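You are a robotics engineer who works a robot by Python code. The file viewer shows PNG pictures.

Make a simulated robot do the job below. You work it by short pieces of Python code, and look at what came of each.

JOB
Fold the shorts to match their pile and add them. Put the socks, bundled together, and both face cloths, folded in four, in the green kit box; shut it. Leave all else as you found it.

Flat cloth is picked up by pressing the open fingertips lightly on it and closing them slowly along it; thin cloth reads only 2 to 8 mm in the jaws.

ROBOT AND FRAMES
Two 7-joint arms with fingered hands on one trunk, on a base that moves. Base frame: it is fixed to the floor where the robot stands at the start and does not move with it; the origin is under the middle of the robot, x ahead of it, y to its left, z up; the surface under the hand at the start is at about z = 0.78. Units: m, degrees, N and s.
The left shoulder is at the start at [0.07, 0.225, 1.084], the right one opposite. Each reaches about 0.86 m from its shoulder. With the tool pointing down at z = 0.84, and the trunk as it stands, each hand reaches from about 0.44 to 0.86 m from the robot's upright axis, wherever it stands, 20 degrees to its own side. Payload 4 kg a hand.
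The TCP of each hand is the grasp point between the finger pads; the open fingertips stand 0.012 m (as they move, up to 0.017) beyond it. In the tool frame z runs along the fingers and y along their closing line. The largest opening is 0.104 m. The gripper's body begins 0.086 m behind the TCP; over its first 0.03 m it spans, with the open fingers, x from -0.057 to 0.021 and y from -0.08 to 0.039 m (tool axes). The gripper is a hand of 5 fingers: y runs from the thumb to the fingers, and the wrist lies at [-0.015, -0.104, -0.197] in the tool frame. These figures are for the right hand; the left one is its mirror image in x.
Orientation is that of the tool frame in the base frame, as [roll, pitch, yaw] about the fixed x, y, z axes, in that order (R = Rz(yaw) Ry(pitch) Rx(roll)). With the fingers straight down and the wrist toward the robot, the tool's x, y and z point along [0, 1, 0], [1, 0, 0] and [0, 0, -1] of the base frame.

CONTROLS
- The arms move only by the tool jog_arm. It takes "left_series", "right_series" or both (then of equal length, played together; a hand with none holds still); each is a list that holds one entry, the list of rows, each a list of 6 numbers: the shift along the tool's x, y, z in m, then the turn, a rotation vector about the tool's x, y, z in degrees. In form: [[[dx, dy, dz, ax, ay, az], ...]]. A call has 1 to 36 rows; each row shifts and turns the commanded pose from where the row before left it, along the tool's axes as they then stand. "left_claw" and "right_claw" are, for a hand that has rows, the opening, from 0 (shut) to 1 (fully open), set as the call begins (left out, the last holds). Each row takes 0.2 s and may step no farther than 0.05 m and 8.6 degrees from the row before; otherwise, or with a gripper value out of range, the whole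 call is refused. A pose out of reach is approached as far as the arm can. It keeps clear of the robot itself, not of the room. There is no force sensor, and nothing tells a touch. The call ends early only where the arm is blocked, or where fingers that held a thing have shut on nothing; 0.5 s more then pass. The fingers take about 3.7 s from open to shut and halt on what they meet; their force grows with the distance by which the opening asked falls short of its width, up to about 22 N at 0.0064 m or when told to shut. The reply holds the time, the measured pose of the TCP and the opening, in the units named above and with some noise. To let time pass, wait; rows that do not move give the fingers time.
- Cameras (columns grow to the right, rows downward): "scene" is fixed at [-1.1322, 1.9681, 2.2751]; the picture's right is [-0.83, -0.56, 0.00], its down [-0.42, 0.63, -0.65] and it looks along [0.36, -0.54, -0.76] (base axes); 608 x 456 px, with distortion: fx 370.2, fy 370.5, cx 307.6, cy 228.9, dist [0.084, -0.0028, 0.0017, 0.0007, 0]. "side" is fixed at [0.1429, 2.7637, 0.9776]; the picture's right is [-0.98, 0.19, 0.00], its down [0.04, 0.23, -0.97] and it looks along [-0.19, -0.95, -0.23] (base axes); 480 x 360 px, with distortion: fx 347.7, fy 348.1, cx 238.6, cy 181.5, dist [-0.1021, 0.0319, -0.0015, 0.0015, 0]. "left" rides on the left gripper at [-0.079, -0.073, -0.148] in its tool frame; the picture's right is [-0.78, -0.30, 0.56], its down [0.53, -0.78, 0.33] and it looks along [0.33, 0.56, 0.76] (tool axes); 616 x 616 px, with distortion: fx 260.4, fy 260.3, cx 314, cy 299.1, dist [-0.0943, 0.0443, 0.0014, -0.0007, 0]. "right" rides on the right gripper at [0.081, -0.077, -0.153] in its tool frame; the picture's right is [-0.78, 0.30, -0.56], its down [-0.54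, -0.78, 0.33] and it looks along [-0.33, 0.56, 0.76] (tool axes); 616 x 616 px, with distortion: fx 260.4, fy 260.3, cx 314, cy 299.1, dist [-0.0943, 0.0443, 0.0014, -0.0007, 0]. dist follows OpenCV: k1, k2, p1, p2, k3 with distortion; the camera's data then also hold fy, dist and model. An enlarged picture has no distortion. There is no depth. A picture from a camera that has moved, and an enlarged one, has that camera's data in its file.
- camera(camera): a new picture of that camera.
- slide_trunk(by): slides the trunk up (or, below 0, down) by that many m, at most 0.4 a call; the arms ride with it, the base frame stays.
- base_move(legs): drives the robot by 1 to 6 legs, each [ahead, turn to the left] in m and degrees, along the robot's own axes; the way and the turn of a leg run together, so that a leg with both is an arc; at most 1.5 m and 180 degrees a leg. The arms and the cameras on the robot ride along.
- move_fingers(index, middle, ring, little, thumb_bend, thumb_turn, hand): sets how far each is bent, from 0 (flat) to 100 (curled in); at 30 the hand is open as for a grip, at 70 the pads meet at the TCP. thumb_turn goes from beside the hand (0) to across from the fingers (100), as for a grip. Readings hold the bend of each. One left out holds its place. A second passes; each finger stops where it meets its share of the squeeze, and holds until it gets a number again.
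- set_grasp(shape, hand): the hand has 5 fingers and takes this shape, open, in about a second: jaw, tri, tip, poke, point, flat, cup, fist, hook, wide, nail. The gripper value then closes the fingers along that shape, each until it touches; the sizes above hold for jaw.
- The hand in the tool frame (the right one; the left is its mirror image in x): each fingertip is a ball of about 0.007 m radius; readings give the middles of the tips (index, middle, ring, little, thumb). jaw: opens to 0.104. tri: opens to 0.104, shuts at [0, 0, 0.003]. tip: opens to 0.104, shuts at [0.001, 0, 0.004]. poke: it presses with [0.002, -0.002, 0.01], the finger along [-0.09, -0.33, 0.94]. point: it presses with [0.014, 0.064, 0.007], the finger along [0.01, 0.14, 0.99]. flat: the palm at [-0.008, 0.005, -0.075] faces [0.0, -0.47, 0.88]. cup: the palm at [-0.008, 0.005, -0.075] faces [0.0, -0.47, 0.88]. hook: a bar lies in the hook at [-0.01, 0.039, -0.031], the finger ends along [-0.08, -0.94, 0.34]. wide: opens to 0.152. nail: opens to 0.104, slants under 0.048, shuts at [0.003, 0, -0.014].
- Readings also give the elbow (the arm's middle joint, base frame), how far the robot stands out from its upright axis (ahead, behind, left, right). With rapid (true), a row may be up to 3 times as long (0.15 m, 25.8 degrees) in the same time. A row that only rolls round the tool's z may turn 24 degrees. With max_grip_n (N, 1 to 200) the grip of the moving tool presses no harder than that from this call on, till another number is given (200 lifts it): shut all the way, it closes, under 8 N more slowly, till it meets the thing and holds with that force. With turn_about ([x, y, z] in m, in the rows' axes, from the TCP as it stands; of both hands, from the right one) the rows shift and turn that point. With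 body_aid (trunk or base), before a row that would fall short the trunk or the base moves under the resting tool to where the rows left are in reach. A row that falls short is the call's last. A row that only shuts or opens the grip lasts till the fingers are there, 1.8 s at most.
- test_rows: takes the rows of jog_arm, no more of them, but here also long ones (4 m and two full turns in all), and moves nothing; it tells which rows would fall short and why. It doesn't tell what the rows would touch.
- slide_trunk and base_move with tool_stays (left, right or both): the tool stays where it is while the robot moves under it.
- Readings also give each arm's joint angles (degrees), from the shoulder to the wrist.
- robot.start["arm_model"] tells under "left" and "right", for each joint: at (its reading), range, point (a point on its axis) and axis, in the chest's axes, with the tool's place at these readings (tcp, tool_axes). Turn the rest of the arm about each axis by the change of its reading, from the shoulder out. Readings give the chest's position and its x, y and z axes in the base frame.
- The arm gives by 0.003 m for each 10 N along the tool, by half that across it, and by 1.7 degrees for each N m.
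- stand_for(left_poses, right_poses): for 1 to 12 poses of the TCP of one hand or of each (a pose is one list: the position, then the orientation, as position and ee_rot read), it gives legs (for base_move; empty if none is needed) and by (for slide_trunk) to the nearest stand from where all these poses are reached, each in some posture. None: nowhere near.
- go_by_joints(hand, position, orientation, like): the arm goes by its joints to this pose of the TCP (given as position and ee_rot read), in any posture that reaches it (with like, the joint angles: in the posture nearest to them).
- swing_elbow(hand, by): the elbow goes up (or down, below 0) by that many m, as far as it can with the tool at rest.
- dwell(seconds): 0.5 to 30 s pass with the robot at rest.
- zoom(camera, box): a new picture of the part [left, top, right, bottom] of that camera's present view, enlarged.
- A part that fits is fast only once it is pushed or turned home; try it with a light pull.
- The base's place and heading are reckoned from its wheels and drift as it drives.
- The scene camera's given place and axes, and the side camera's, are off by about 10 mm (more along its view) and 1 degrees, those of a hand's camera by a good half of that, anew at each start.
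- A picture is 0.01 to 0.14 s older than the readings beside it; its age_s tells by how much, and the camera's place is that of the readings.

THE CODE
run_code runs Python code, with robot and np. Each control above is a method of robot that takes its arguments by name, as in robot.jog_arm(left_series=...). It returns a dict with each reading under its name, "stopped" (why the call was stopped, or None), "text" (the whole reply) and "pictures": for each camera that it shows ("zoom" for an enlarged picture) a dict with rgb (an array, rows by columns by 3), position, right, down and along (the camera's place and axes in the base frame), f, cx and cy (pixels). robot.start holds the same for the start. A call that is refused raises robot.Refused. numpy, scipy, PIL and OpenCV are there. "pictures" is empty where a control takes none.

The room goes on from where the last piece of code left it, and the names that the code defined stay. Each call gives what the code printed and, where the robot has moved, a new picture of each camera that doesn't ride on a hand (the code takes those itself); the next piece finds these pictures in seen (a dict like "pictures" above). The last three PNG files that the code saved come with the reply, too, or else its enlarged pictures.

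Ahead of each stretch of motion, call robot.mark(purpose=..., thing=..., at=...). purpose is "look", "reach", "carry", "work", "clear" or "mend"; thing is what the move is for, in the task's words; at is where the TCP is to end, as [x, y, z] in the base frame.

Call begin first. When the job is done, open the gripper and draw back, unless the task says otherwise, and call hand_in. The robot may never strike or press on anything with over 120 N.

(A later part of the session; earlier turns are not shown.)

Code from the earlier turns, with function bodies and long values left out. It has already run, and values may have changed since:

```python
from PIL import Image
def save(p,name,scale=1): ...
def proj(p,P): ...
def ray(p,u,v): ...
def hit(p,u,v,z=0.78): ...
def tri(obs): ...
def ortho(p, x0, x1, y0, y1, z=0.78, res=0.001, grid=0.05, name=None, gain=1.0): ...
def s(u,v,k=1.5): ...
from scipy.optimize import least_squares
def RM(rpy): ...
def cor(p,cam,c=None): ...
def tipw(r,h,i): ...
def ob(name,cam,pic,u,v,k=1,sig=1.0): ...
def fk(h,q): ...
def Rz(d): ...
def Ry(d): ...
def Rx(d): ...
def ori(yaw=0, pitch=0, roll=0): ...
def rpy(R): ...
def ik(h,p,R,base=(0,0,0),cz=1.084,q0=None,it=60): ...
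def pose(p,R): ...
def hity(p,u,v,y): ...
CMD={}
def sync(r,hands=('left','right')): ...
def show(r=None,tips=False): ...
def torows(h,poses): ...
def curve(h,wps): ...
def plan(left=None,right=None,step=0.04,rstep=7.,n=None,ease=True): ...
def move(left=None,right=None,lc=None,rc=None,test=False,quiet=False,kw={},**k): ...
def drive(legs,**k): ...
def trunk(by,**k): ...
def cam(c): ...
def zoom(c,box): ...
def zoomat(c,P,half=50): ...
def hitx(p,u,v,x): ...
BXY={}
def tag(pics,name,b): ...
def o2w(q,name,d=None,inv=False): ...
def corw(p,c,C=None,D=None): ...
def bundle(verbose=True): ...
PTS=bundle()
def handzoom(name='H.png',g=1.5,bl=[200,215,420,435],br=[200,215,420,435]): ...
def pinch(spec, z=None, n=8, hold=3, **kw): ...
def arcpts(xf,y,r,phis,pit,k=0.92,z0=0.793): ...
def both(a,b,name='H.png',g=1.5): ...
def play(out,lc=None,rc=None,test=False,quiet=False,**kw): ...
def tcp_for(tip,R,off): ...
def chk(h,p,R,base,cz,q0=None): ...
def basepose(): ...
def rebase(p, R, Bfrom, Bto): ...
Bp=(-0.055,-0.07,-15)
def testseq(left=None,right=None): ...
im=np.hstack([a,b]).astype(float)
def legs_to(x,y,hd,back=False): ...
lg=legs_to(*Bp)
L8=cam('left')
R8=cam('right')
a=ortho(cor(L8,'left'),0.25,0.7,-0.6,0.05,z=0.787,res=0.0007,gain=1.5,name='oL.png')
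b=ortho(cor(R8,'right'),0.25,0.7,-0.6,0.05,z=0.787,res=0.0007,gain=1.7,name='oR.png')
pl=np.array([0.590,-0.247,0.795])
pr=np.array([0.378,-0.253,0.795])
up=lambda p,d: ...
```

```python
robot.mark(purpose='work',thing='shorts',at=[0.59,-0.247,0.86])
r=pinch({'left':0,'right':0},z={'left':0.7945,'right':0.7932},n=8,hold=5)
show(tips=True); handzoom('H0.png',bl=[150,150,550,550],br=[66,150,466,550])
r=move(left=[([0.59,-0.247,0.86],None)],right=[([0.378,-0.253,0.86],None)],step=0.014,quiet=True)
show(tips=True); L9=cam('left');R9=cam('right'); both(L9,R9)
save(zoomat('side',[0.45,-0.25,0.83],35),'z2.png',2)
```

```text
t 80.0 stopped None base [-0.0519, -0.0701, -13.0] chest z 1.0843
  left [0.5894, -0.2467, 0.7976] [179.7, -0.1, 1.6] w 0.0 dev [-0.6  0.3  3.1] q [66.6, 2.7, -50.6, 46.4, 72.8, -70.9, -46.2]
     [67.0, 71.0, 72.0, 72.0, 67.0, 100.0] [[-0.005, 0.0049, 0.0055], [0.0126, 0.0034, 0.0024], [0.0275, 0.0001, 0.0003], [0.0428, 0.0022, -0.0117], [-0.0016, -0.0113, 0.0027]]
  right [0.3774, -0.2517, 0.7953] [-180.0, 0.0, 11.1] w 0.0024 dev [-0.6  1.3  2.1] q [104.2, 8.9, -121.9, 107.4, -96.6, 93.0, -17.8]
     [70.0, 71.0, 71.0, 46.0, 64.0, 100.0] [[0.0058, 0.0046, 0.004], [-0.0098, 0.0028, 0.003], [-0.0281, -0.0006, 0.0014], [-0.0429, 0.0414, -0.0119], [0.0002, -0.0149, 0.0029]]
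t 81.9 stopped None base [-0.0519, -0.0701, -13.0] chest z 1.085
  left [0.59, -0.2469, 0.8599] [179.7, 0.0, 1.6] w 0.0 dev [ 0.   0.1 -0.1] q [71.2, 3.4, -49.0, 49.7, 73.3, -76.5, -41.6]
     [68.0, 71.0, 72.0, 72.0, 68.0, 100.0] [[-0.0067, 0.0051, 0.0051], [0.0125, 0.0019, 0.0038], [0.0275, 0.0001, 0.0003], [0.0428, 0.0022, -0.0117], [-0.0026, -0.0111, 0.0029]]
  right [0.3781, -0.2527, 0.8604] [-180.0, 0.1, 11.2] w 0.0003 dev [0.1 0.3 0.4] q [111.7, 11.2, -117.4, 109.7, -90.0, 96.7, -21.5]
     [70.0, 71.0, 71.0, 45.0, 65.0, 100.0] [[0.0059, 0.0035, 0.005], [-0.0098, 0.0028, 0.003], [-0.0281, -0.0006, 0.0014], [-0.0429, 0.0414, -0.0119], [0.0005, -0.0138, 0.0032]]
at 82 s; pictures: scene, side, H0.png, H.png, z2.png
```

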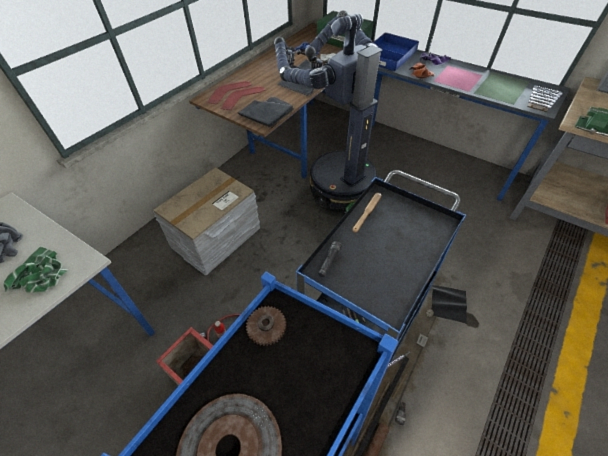

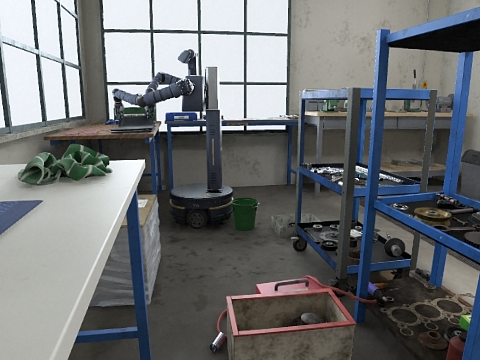

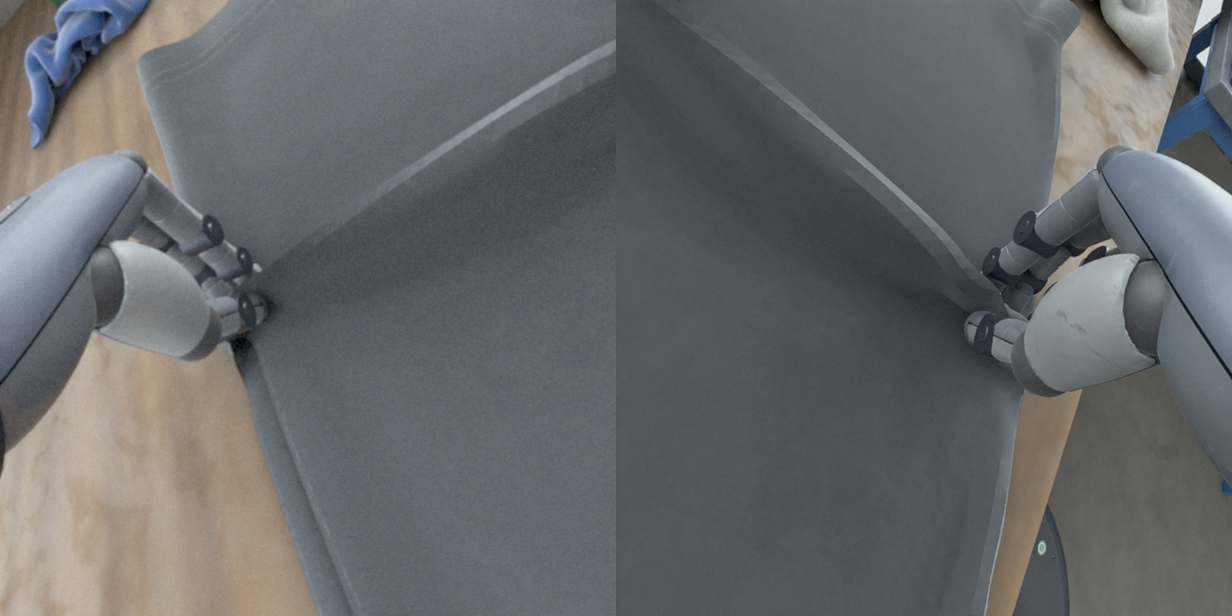

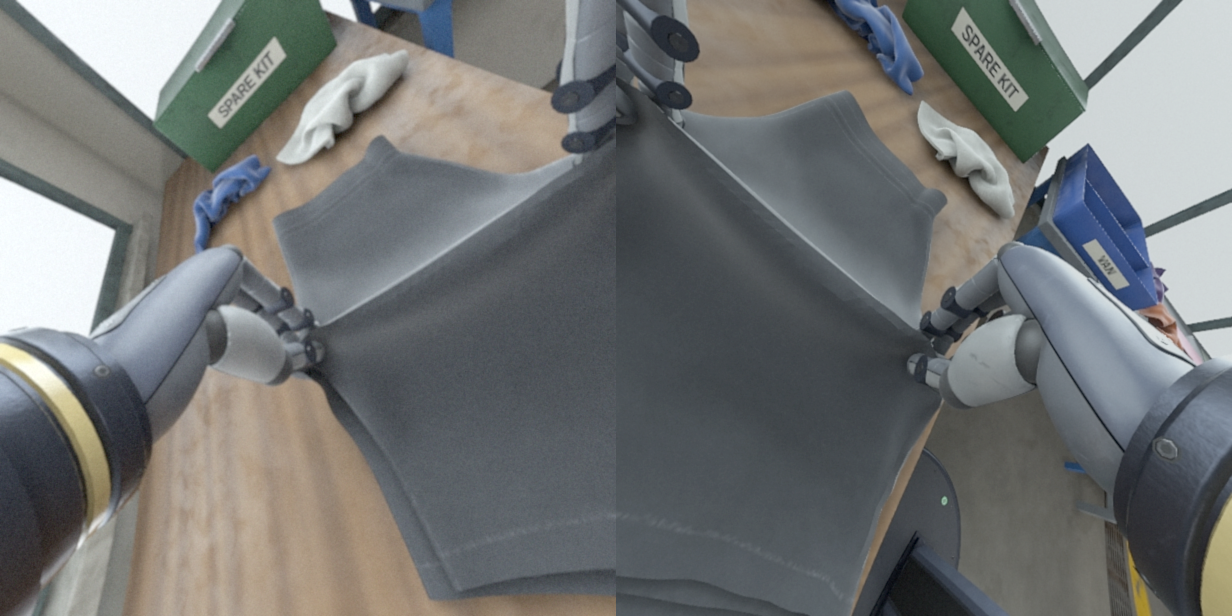

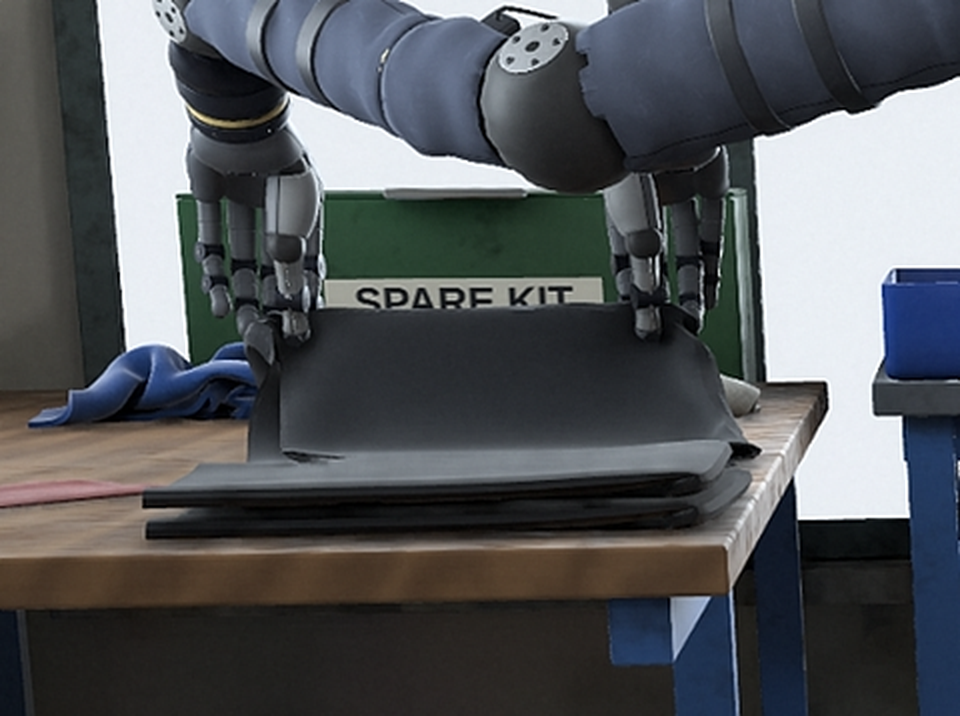

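```python
robot.mark(purpose='work',thing='shorts',at=[0.59,-0.247,1.10])
r=move(left=[([0.59,-0.247,0.98],ori(-88.5,8))],right=[([0.378,-0.253,0.98],ori(-79,8))],step=0.02)
save(zoomat('side',[0.45,-0.25,0.9],40),'z1.png',2)
L9=cam('left');R9=cam('right'); both(L9,R9)
save(zoomat('scene',[0.5,-0.25,0.88],45),'z2.png',1.5)
```

```text
t 83.8 stopped None base [-0.0519, -0.0701, -13.0] chest z 1.0836
  left [0.5906, -0.2469, 0.9799] [171.9, -0.1, 1.6] w 0.0 dev [ 0.6  0.1 -0.1] q [79.0, 5.6, -44.0, 53.3, 79.5, -80.8, -37.4]
  right [0.3785, -0.2523, 0.98] [171.9, 0.3, 11.3] w 0.0 dev [0.5 0.7 0. ] q [127.1, 8.2, -113.8, 106.6, -78.6, 105.9, -29.2]
at 85 s; pictures: scene, side, z1.png, H.png, z2.png
```

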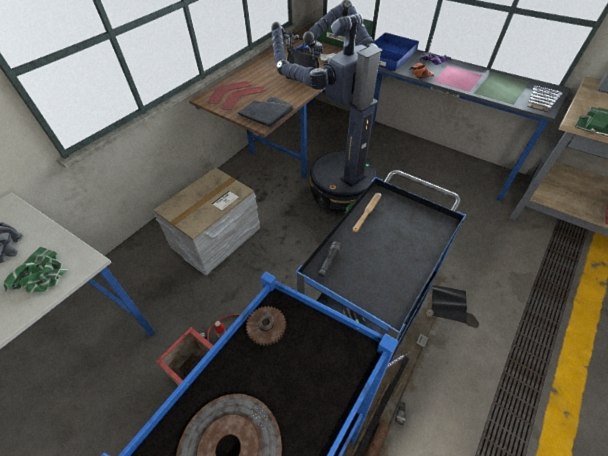

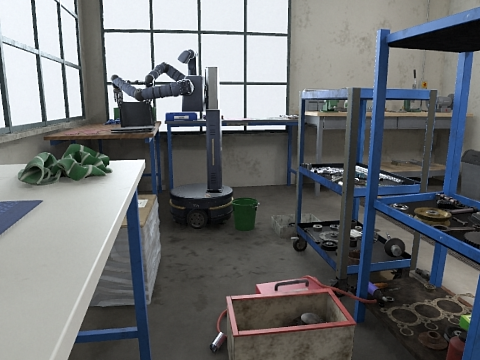

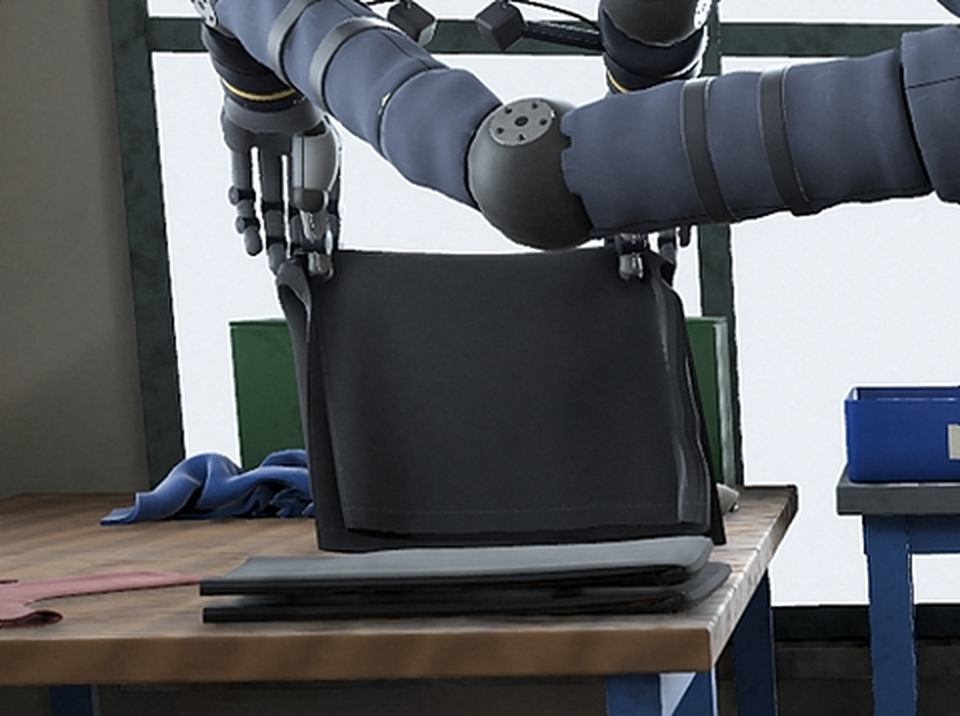

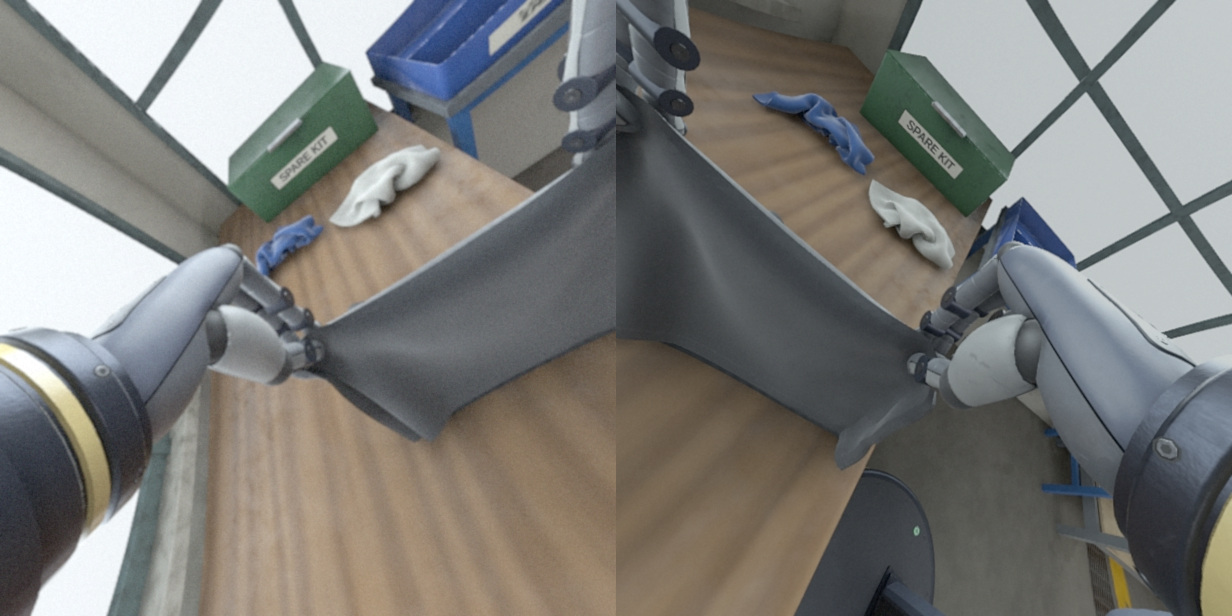

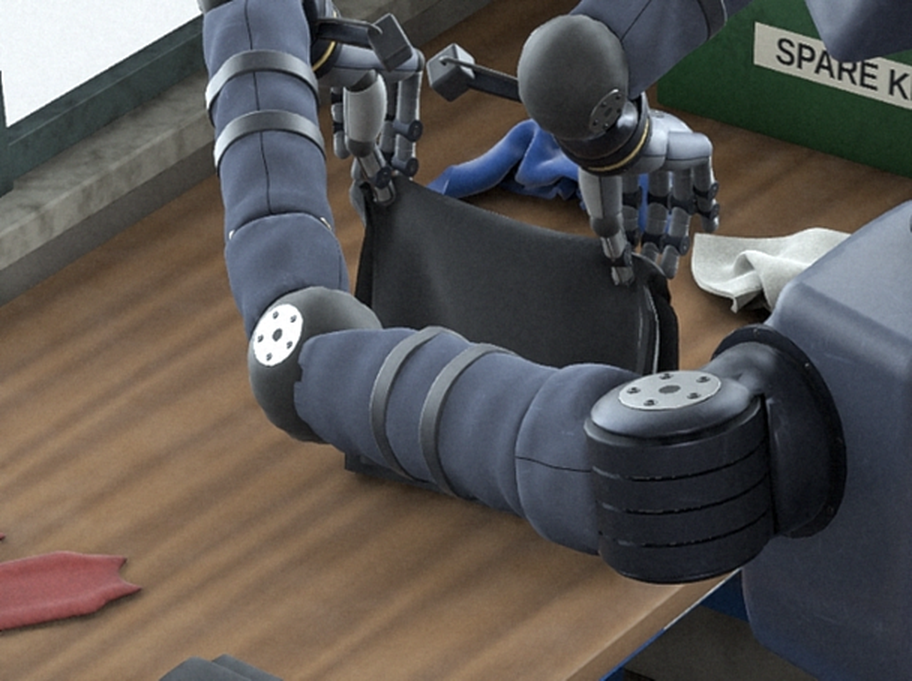

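```python
robot.mark(purpose='carry',thing='shorts',at=[0.46,0.355,1.10])
r=trunk(0.12)
r=drive([[0,55]])
L9=cam('left');R9=cam('right'); both(L9,R9)
SB=zoomat('scene',[0.45,0.25,0.93],60); save(SB,'z2.png',1.7)
SD=zoomat('side',[0.45,0.25,0.95],50); save(SD,'z1.png',2)
```

```text
t 86.8 stopped None base [-0.0519, -0.0701, -13.0] chest z 1.2038
  left [0.5908, -0.2465, 1.0988] [171.9, 0.0, 1.6] w 0.0 dev [0. 0. 0.] q [79.0, 5.8, -44.6, 53.5, 79.9, -80.5, -37.3]
  right [0.3788, -0.2526, 1.099] [171.8, 0.3, 11.2] w 0.0 dev [0. 0. 0.] q [127.1, 8.2, -113.9, 106.8, -78.7, 105.8, -29.0]
t 90.2 stopped None base [-0.0469, -0.0707, 40.6] chest z 1.2038
  left [0.4758, 0.3346, 1.0997] [171.9, -0.1, 54.9] w 0.0 dev [0. 0. 0.] q [79.0, 5.9, -44.5, 53.7, 79.9, -80.5, -37.3]
  right [0.3547, 0.161, 1.0997] [171.8, 0.2, 64.5] w 0.0 dev [0. 0. 0.] q [127.1, 8.2, -113.9, 106.7, -78.7, 105.9, -29.0]
at 92 s; pictures: scene, side, H.png, z2.png, z1.png
```

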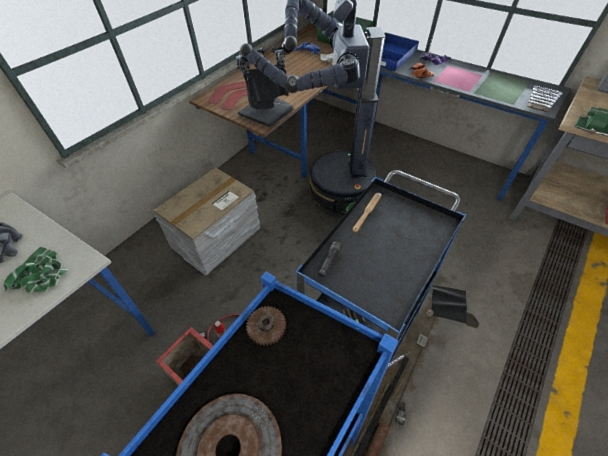

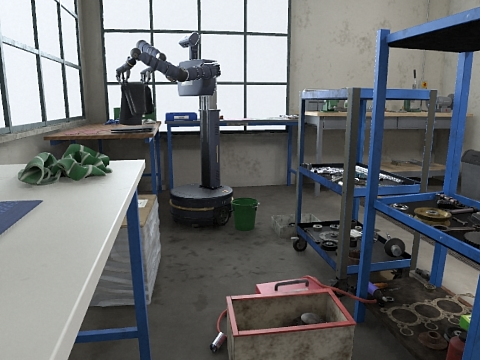

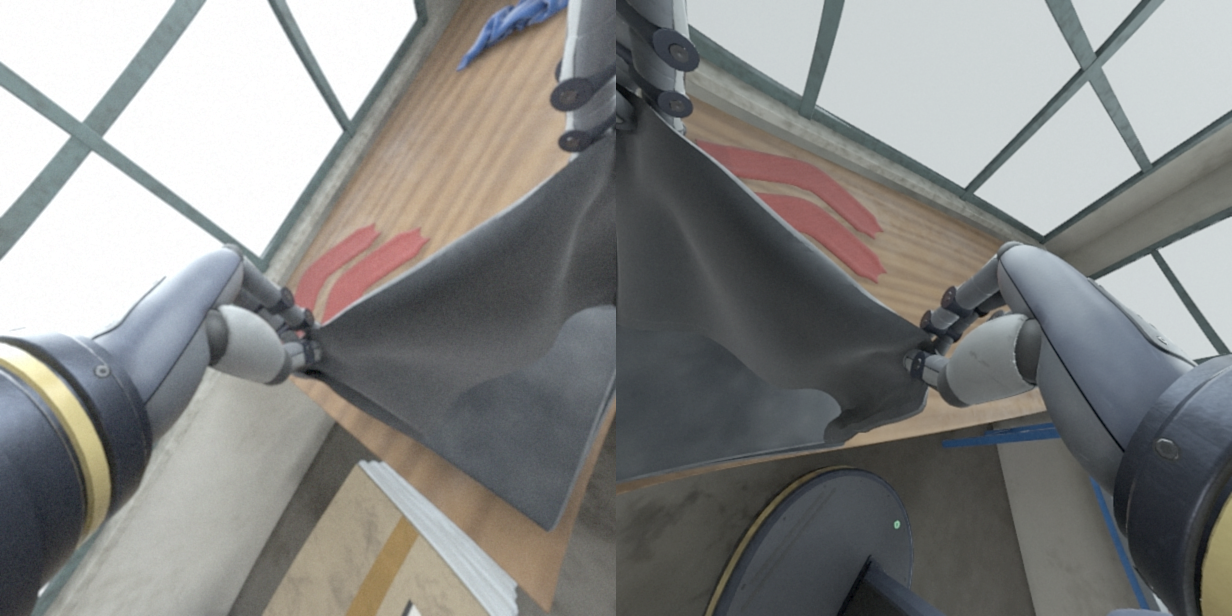

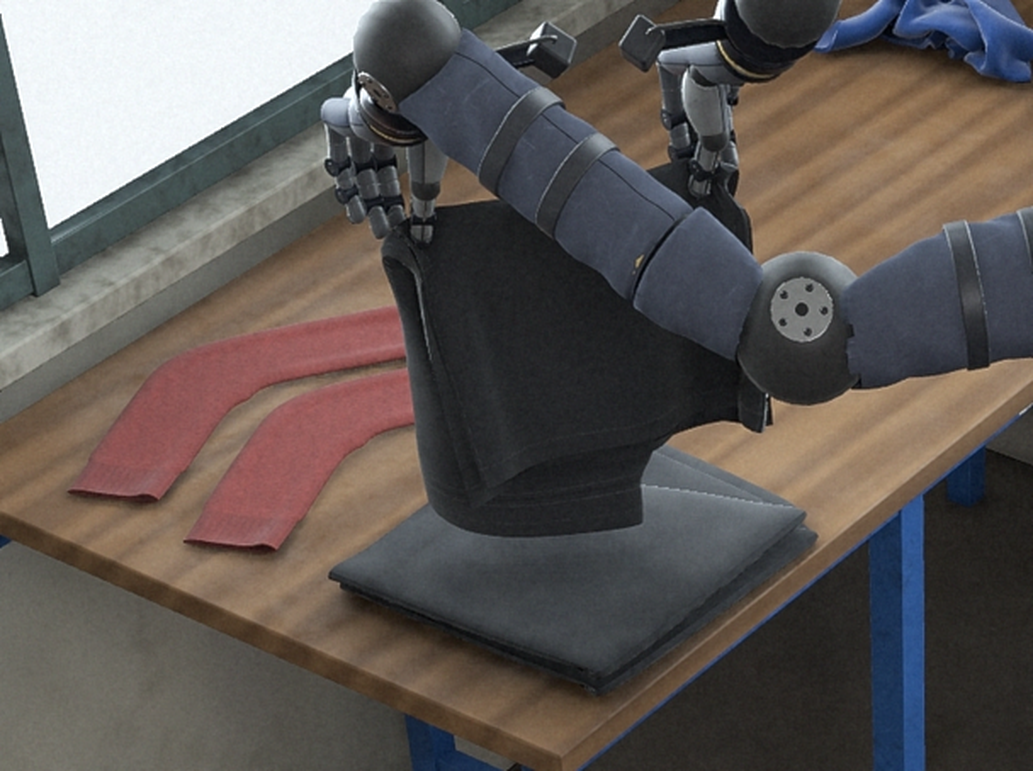

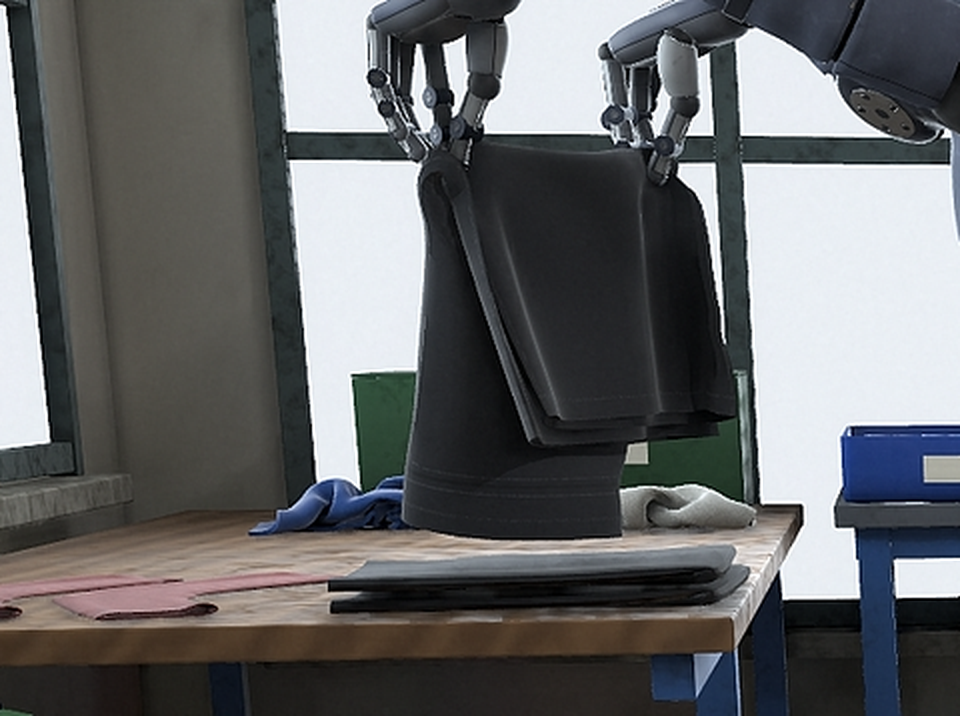

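```python
def locate(obs,name,b=None):
    # obs: (cam,pic,u,v,worldpoint) -> drift of the present stand
    b=basepose() if b is None else b
    BXY[name]=np.array([b[0],b[1],0.])
    def f(d): return np.concatenate([proj(o2w(cor(p,c),name,d),np.asarray(X))-[u,v] for c,p,u,v,X in obs])
    so=least_squares(f,np.zeros(3),loss='soft_l1',x_scale=0.01); DRX[name]=so.x
    print('drift',so.x[:2],np.degrees(so.x[2]),'res',np.round(so.fun,1)); return so.x
DRX={}
def w2o(X,name): return o2w(X,name,DRX[name],inv=True)
def o2wx(X,name): return o2w(X,name,DRX[name])
a=zoom('left',[340,190,460,310]);b=zoom('right',[190,190,310,310]); both(a,b,'H0.png',1.2); ZL9,ZR9=a,b
c=zoom('left',[476,476,616,616]); save(c,'z1.png'); ZL9b=c
for n in ['t1','t2','t3','t4']: print(n,proj(cor(ZL9,'left'),PTS[n]),proj(cor(ZR9,'right'),PTS[n]))
```

```text
t1 [207.7799 171.2581] [415.2918 250.7258]
t2 [241.8621 219.1215] [372.9523 290.7162]
t3 [446.2616 191.8763] [431.3963 461.7352]
t4 [498.7748 247.1991] [387.3991 516.0742]
at 92 s; pictures: H0.png, z1.png
```

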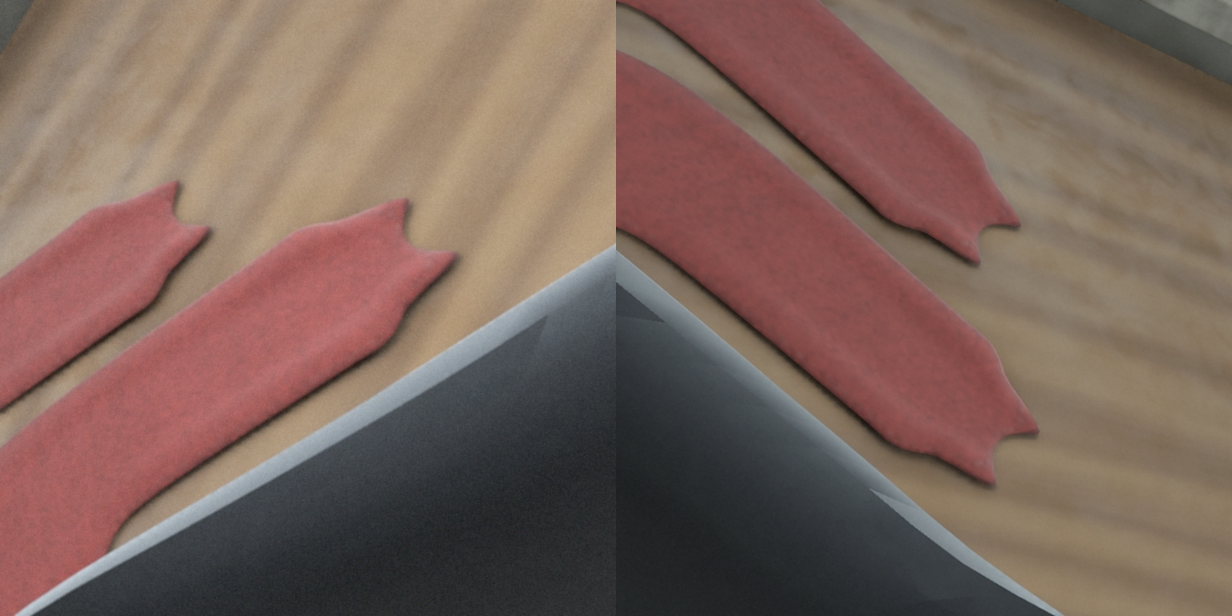

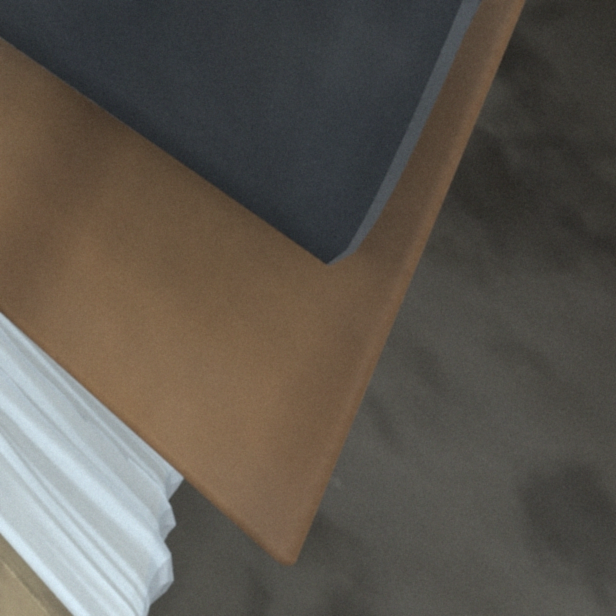

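```python
obs=[('left',ZL9,177,181,PTS['t1']),('left',ZL9,209,229,PTS['t2']),('left',ZL9,406,199,PTS['t3']),('left',ZL9,457,254,PTS['t4']),
     ('right',ZR9,1019-616,225,PTS['t1']),('right',ZR9,978-616,263,PTS['t2']),('right',ZR9,1038-616,432,PTS['t3']),('right',ZR9,994-616,485,PTS['t4']),
     ('left',ZL9b,294,567,PTS['tNL'])]
locate(obs,'s9')
print('pile near-left corner',o2wx(hit(cor(ZL9b,'left'),328,264,0.805),'s9'),o2wx(hit(cor(ZL9b,'left'),352,248,0.80),'s9'))
print('pile far-left',w2o(PTS['pileFL'],'s9'),'near-left',w2o([0.287,0.387,0.8],'s9'))
print('hands in world',o2wx(CMD['left'][0],'s9'),o2wx(CMD['right'][0],'s9'))
dth=-np.degrees(DRX['s9'][2])
# left pinch is 0.036 in from the centre seam, right one 0.212 further
yl=0.387-0.036; yr=yl-0.213
prof=[(0.615,1.075,24),(0.605,1.035,24),(0.575,1.006,24),(0.50,0.988,24),(0.42,0.935,26),(0.355,0.88,29),(0.312,0.84,32)]
wl=[(w2o([0.56,yl+0.002,1.10],'s9'),ori(dth-12,17))]+[(w2o([x,yl,z],'s9'),ori(dth,p)) for x,z,p in prof]
wr=[(w2o([0.515,yr+0.005,1.10],'s9'),ori(dth-2,17))]+[(w2o([x,yr,z],'s9'),ori(dth+10,p)) for x,z,p in prof]
t=move(left=wl,right=wr,test=True,step=0.03)
```

```text
drift [-0.0167 -0.003 ] -0.15487895457652198 res [ 0.6 -3.7  0.8 -4.6  0.8 -1.2 -0.7 -1.8  1.4 -1.5  0.  -1.  -1.9 -1.4 -2.  -2.   0.   1.9]
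pile near-left corner [0.2897 0.3782 0.805 ] [0.2869 0.3723 0.8   ]
pile far-left [0.57   0.3921 0.8026] near-left [0.3024 0.3909 0.8   ]
hands in world [0.4602 0.3302 1.0997] [0.3387 0.1569 1.0997]
every row is in reach
left fingertips at the last pose, as now bent (base frame): [[0.334, 0.348, 0.838], [0.331, 0.367, 0.837], [0.327, 0.382, 0.84], [0.322, 0.398, 0.851], [0.32, 0.355, 0.832]]
right fingertips at the last pose, as now bent (base frame): [[0.334, 0.149, 0.839], [0.333, 0.133, 0.838], [0.333, 0.116, 0.839], [0.363, 0.105, 0.872], [0.318, 0.144, 0.831]]
at 92 s; pictures: scene, side
```

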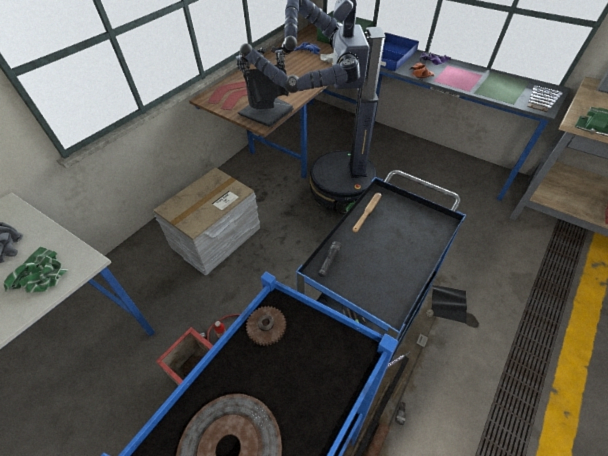

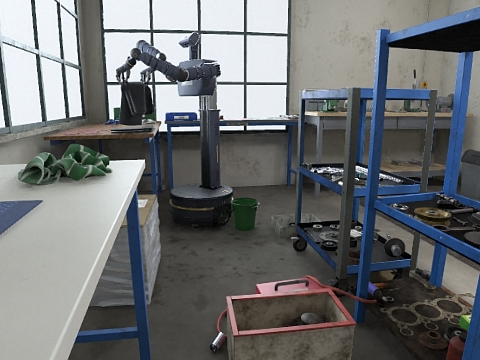

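```python
yl=0.385-0.036; yr=yl-0.213
wl=[(w2o([0.56,yl+0.002,1.10],'s9'),ori(dth-12,17))]+[(w2o([x,yl,z],'s9'),ori(dth,p)) for x,z,p in prof]
wr=[(w2o([0.515,yr+0.005,1.10],'s9'),ori(dth-2,17))]+[(w2o([x,yr,z],'s9'),ori(dth+10,p)) for x,z,p in prof]
robot.mark(purpose='carry',thing='shorts',at=list(map(float,wl[-1][0])))
r=move(left=wl[:5],right=wr[:5],step=0.02,rstep=5)
L9=cam('left');R9=cam('right'); both(L9,R9)
SB=zoomat('scene',[0.47,0.25,0.88],50); save(SB,'z2.png',1.7)
SD=zoomat('side',[0.47,0.25,0.9],42); save(SD,'z1.png',2)
```

```text
t 98.0 stopped None base [-0.0468, -0.0707, 40.6] chest z 1.2035
  left [0.5152, 0.3528, 0.9876] [155.9, 0.0, 90.0] w 0.0 dev [-0.3 -0.7 -0.4] q [74.6, 20.1, -79.2, 75.0, 53.6, -32.6, 24.3]
  right [0.5161, 0.1405, 0.9877] [156.1, -0.2, 99.9] w 0.0 dev [-0.   0.  -0.3] q [109.8, 32.0, -128.4, 119.7, -142.3, 91.1, -51.8]
at 99 s; pictures: scene, side, H.png, z2.png, z1.png
```

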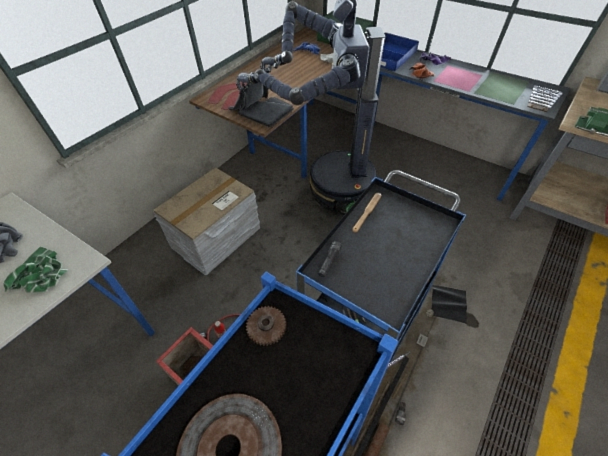

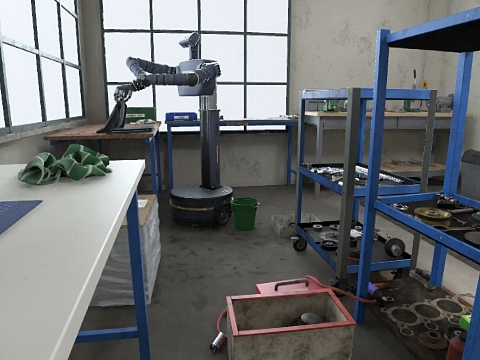

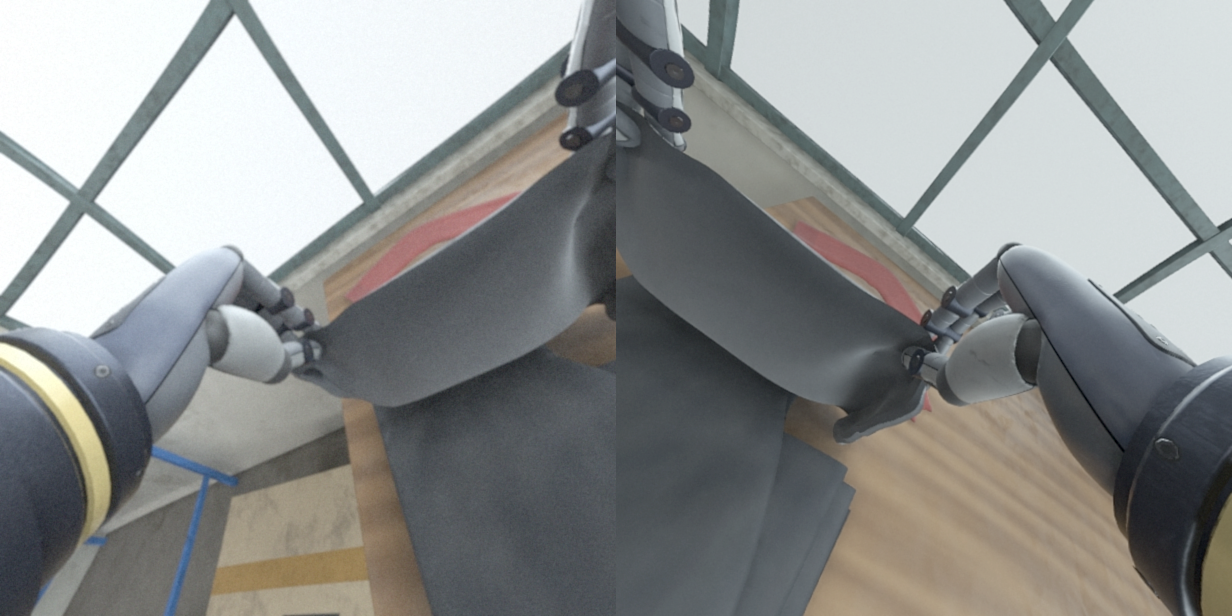

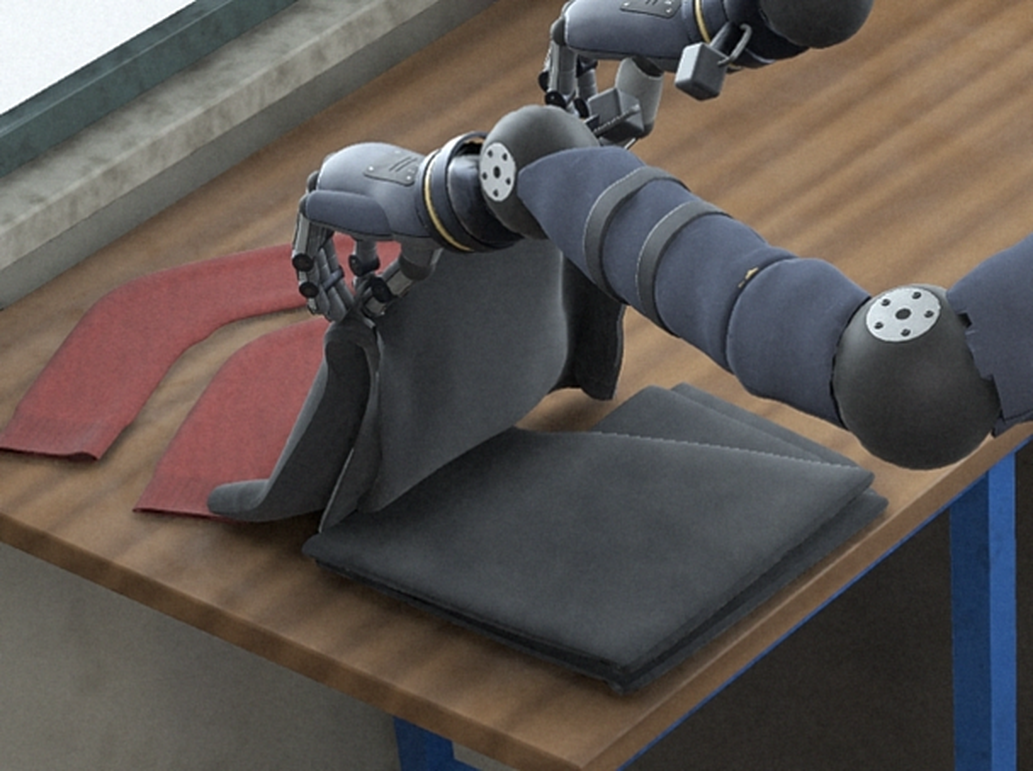

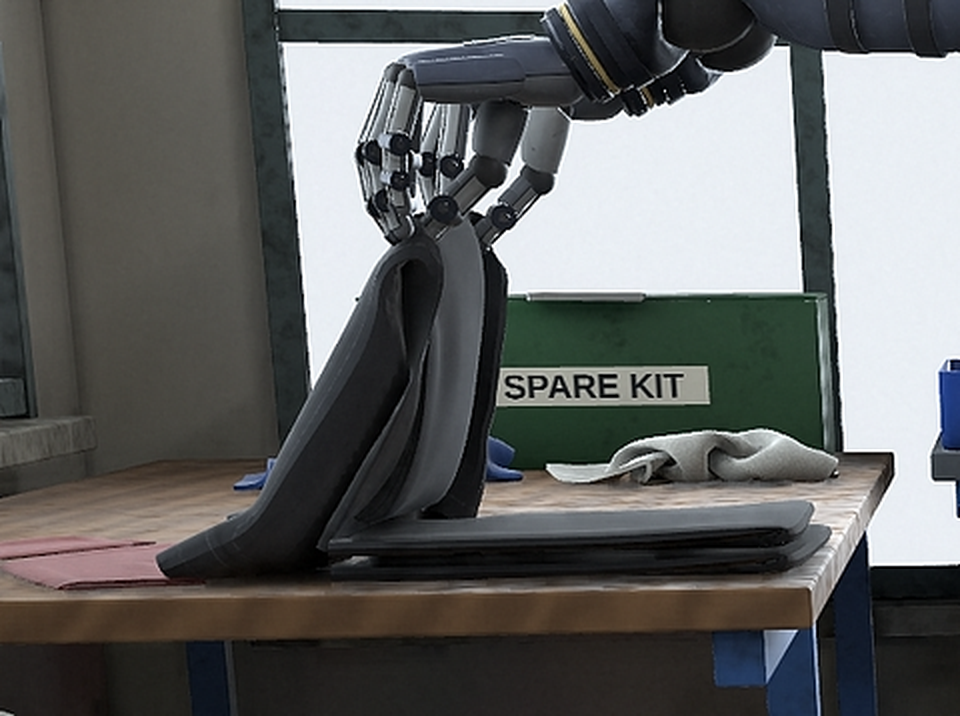

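```python
prof2=[(0.46,0.965,25,22),(0.415,0.93,26,26),(0.36,0.885,29,20),(0.312,0.842,32,10)]
wl=[(w2o([x,yl,z],'s9'),ori(dth,p)) for x,z,p,w in prof2]
wr=[(w2o([x,yr-0.002,z],'s9'),ori(dth+w,p)) for x,z,p,w in prof2]
t=move(left=wl,right=wr,test=True,step=0.018,rstep=5)
if 'every row is in reach' in t:
    r=move(left=wl,right=wr,step=0.018,rstep=5)
    L9=cam('left');R9=cam('right'); both(L9,R9)
    SB=zoomat('scene',[0.45,0.25,0.83],45); save(SB,'z2.png',1.7)
    SD=zoomat('side',[0.45,0.25,0.85],40); save(SD,'z1.png',2)
```

```text
every row is in reach
left fingertips at the last pose, as now bent (base frame): [[0.334, 0.345, 0.84], [0.332, 0.366, 0.839], [0.327, 0.38, 0.842], [0.322, 0.396, 0.853], [0.321, 0.353, 0.834]]
right fingertips at the last pose, as now bent (base frame): [[0.334, 0.145, 0.841], [0.333, 0.129, 0.839], [0.333, 0.112, 0.841], [0.363, 0.101, 0.874], [0.318, 0.142, 0.833]]
t 102.2 stopped None base [-0.0468, -0.0707, 40.6] chest z 1.2038
  left [0.3269, 0.3526, 0.8424] [148.0, -0.2, 90.1] w 0.0 dev [-0.6 -0.4  0.4] q [35.5, 45.1, -64.6, 103.0, 11.9, -17.5, 42.0]
  right [0.3281, 0.1383, 0.8418] [148.1, -0.1, 100.1] w 0.0 dev [-0.   0.3 -0.2] q [87.1, -8.4, -140.9, 114.8, -133.6, 115.0, -10.5]
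at 102 s; pictures: scene, side, H.png, z2.png, z1.png
```

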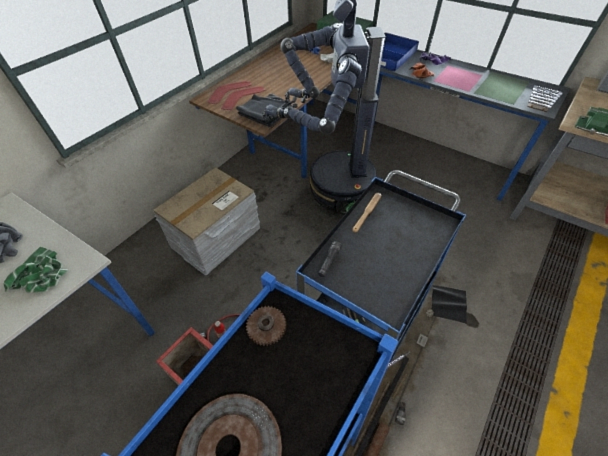

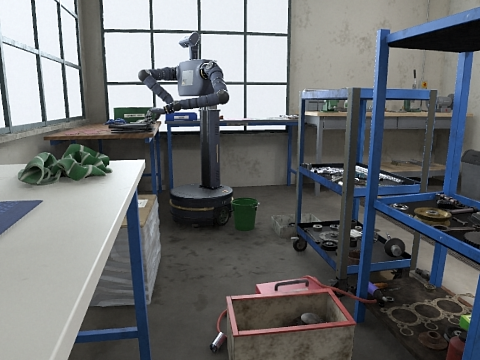

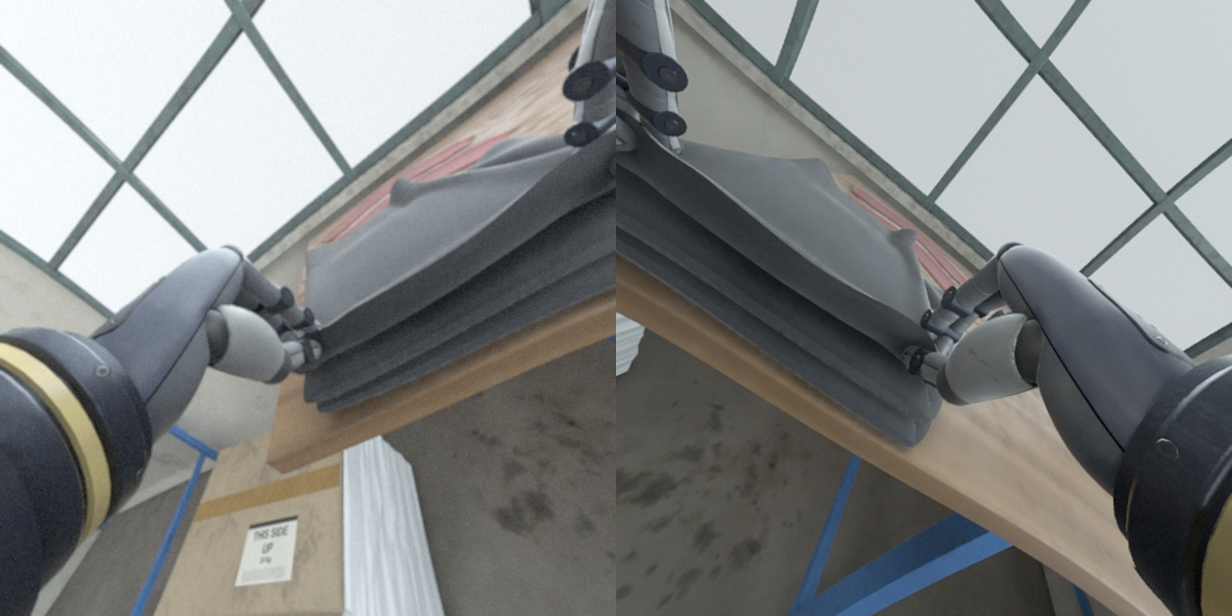

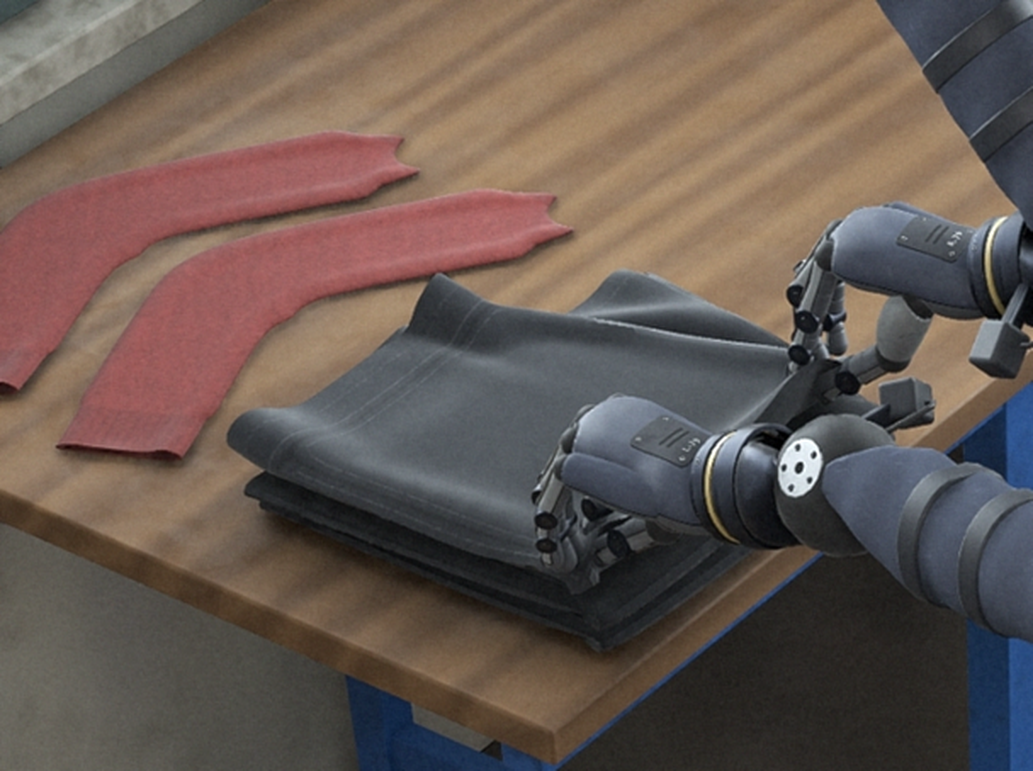

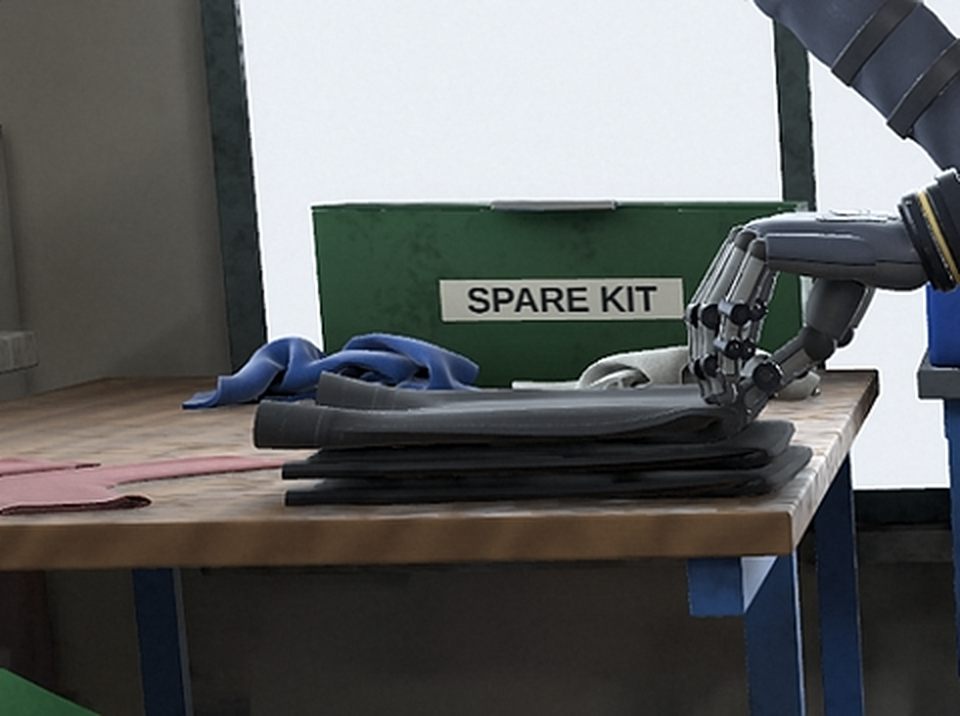

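```python
wl=[(w2o([0.298,yl,0.838],'s9'),ori(dth,30))]; wr=[(w2o([0.298,yr-0.002,0.838],'s9'),ori(dth+14,28))]
wl2=[(w2o([0.294,yl,0.840],'s9'),None),(w2o([0.288,yl,0.846],'s9'),None),(w2o([0.285,yl,0.875],'s9'),ori(dth,24)),(w2o([0.31,yl,0.94],'s9'),ori(dth,10))]
wr2=[(w2o([0.294,yr-0.002,0.840],'s9'),None),(w2o([0.288,yr-0.002,0.846],'s9'),ori(dth+16,27)),(w2o([0.285,yr-0.004,0.875],'s9'),ori(dth+20,22)),(w2o([0.33,yr-0.03,0.94],'s9'),ori(dth+28,10))]
t=move(left=wl+wl2,right=wr+wr2,test=True,step=0.01)
if 'every row is in reach' in t:
    robot.mark(purpose='carry',thing='shorts',at=list(map(float,wl[-1][0])))
    r=move(left=wl,right=wr,n=3)
    robot.mark(purpose='clear',thing='shorts',at=list(map(float,wl2[-1][0])))
    a=plan(left=wl2[:2],right=wr2[:2],n=5,ease=False); keep=dict(CMD)
    for h in a: CMD[h]=a[h][-1]
    b=plan(left=wl2[2:],right=wr2[2:],step=0.02,rstep=5); CMD.update(keep)
    r=play({h:a[h]+b[h] for h in a},lc=0.35,rc=0.35)
    L9=cam('left');R9=cam('right'); both(L9,R9)
    SB=zoomat('scene',[0.45,0.25,0.83],45); save(SB,'z2.png',1.7)
    SD=zoomat('side',[0.45,0.25,0.85],40); save(SD,'z1.png',2)
```

```text
every row is in reach
left fingertips at the last pose, as now bent (base frame): [[0.331, 0.345, 0.936], [0.329, 0.366, 0.935], [0.325, 0.38, 0.94], [0.325, 0.396, 0.952], [0.317, 0.353, 0.935]]
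right fingertips at the last pose, as now bent (base frame): [[0.35, 0.119, 0.936], [0.353, 0.103, 0.936], [0.358, 0.086, 0.939], [0.4, 0.09, 0.959], [0.333, 0.11, 0.935]]
t 103.3 stopped None base [-0.0468, -0.0707, 40.6] chest z 1.2046
  left [0.3131, 0.3524, 0.8388] [149.8, 0.0, 90.2] w 0.0 dev [-0.4 -0.5  0.8] q [35.6, 47.1, -65.6, 104.7, 13.2, -18.4, 42.0]
  right [0.3141, 0.1378, 0.8381] [151.9, 0.4, 104.0] w 0.0 dev [-0.  -0.1  0.1] q [85.5, -5.2, -138.6, 117.6, -139.0, 114.7, -15.1]
t 106.3 stopped None base [-0.0469, -0.0708, 40.6] chest z 1.2039
  left [0.3247, 0.3528, 0.9404] [170.1, 0.1, 90.0] w 0.036 dev [-0.8 -0.2  0.4] q [67.5, 45.2, -77.4, 109.1, 53.3, -48.7, 29.1]
  right [0.3458, 0.1096, 0.9394] [170.1, 0.0, 118.3] w 0.036 dev [-0.4 -0.4 -0.6] q [109.0, 23.7, -130.3, 140.3, -139.9, 89.1, -41.8]
at 106 s; pictures: scene, side, H.png, z2.png, z1.png
```

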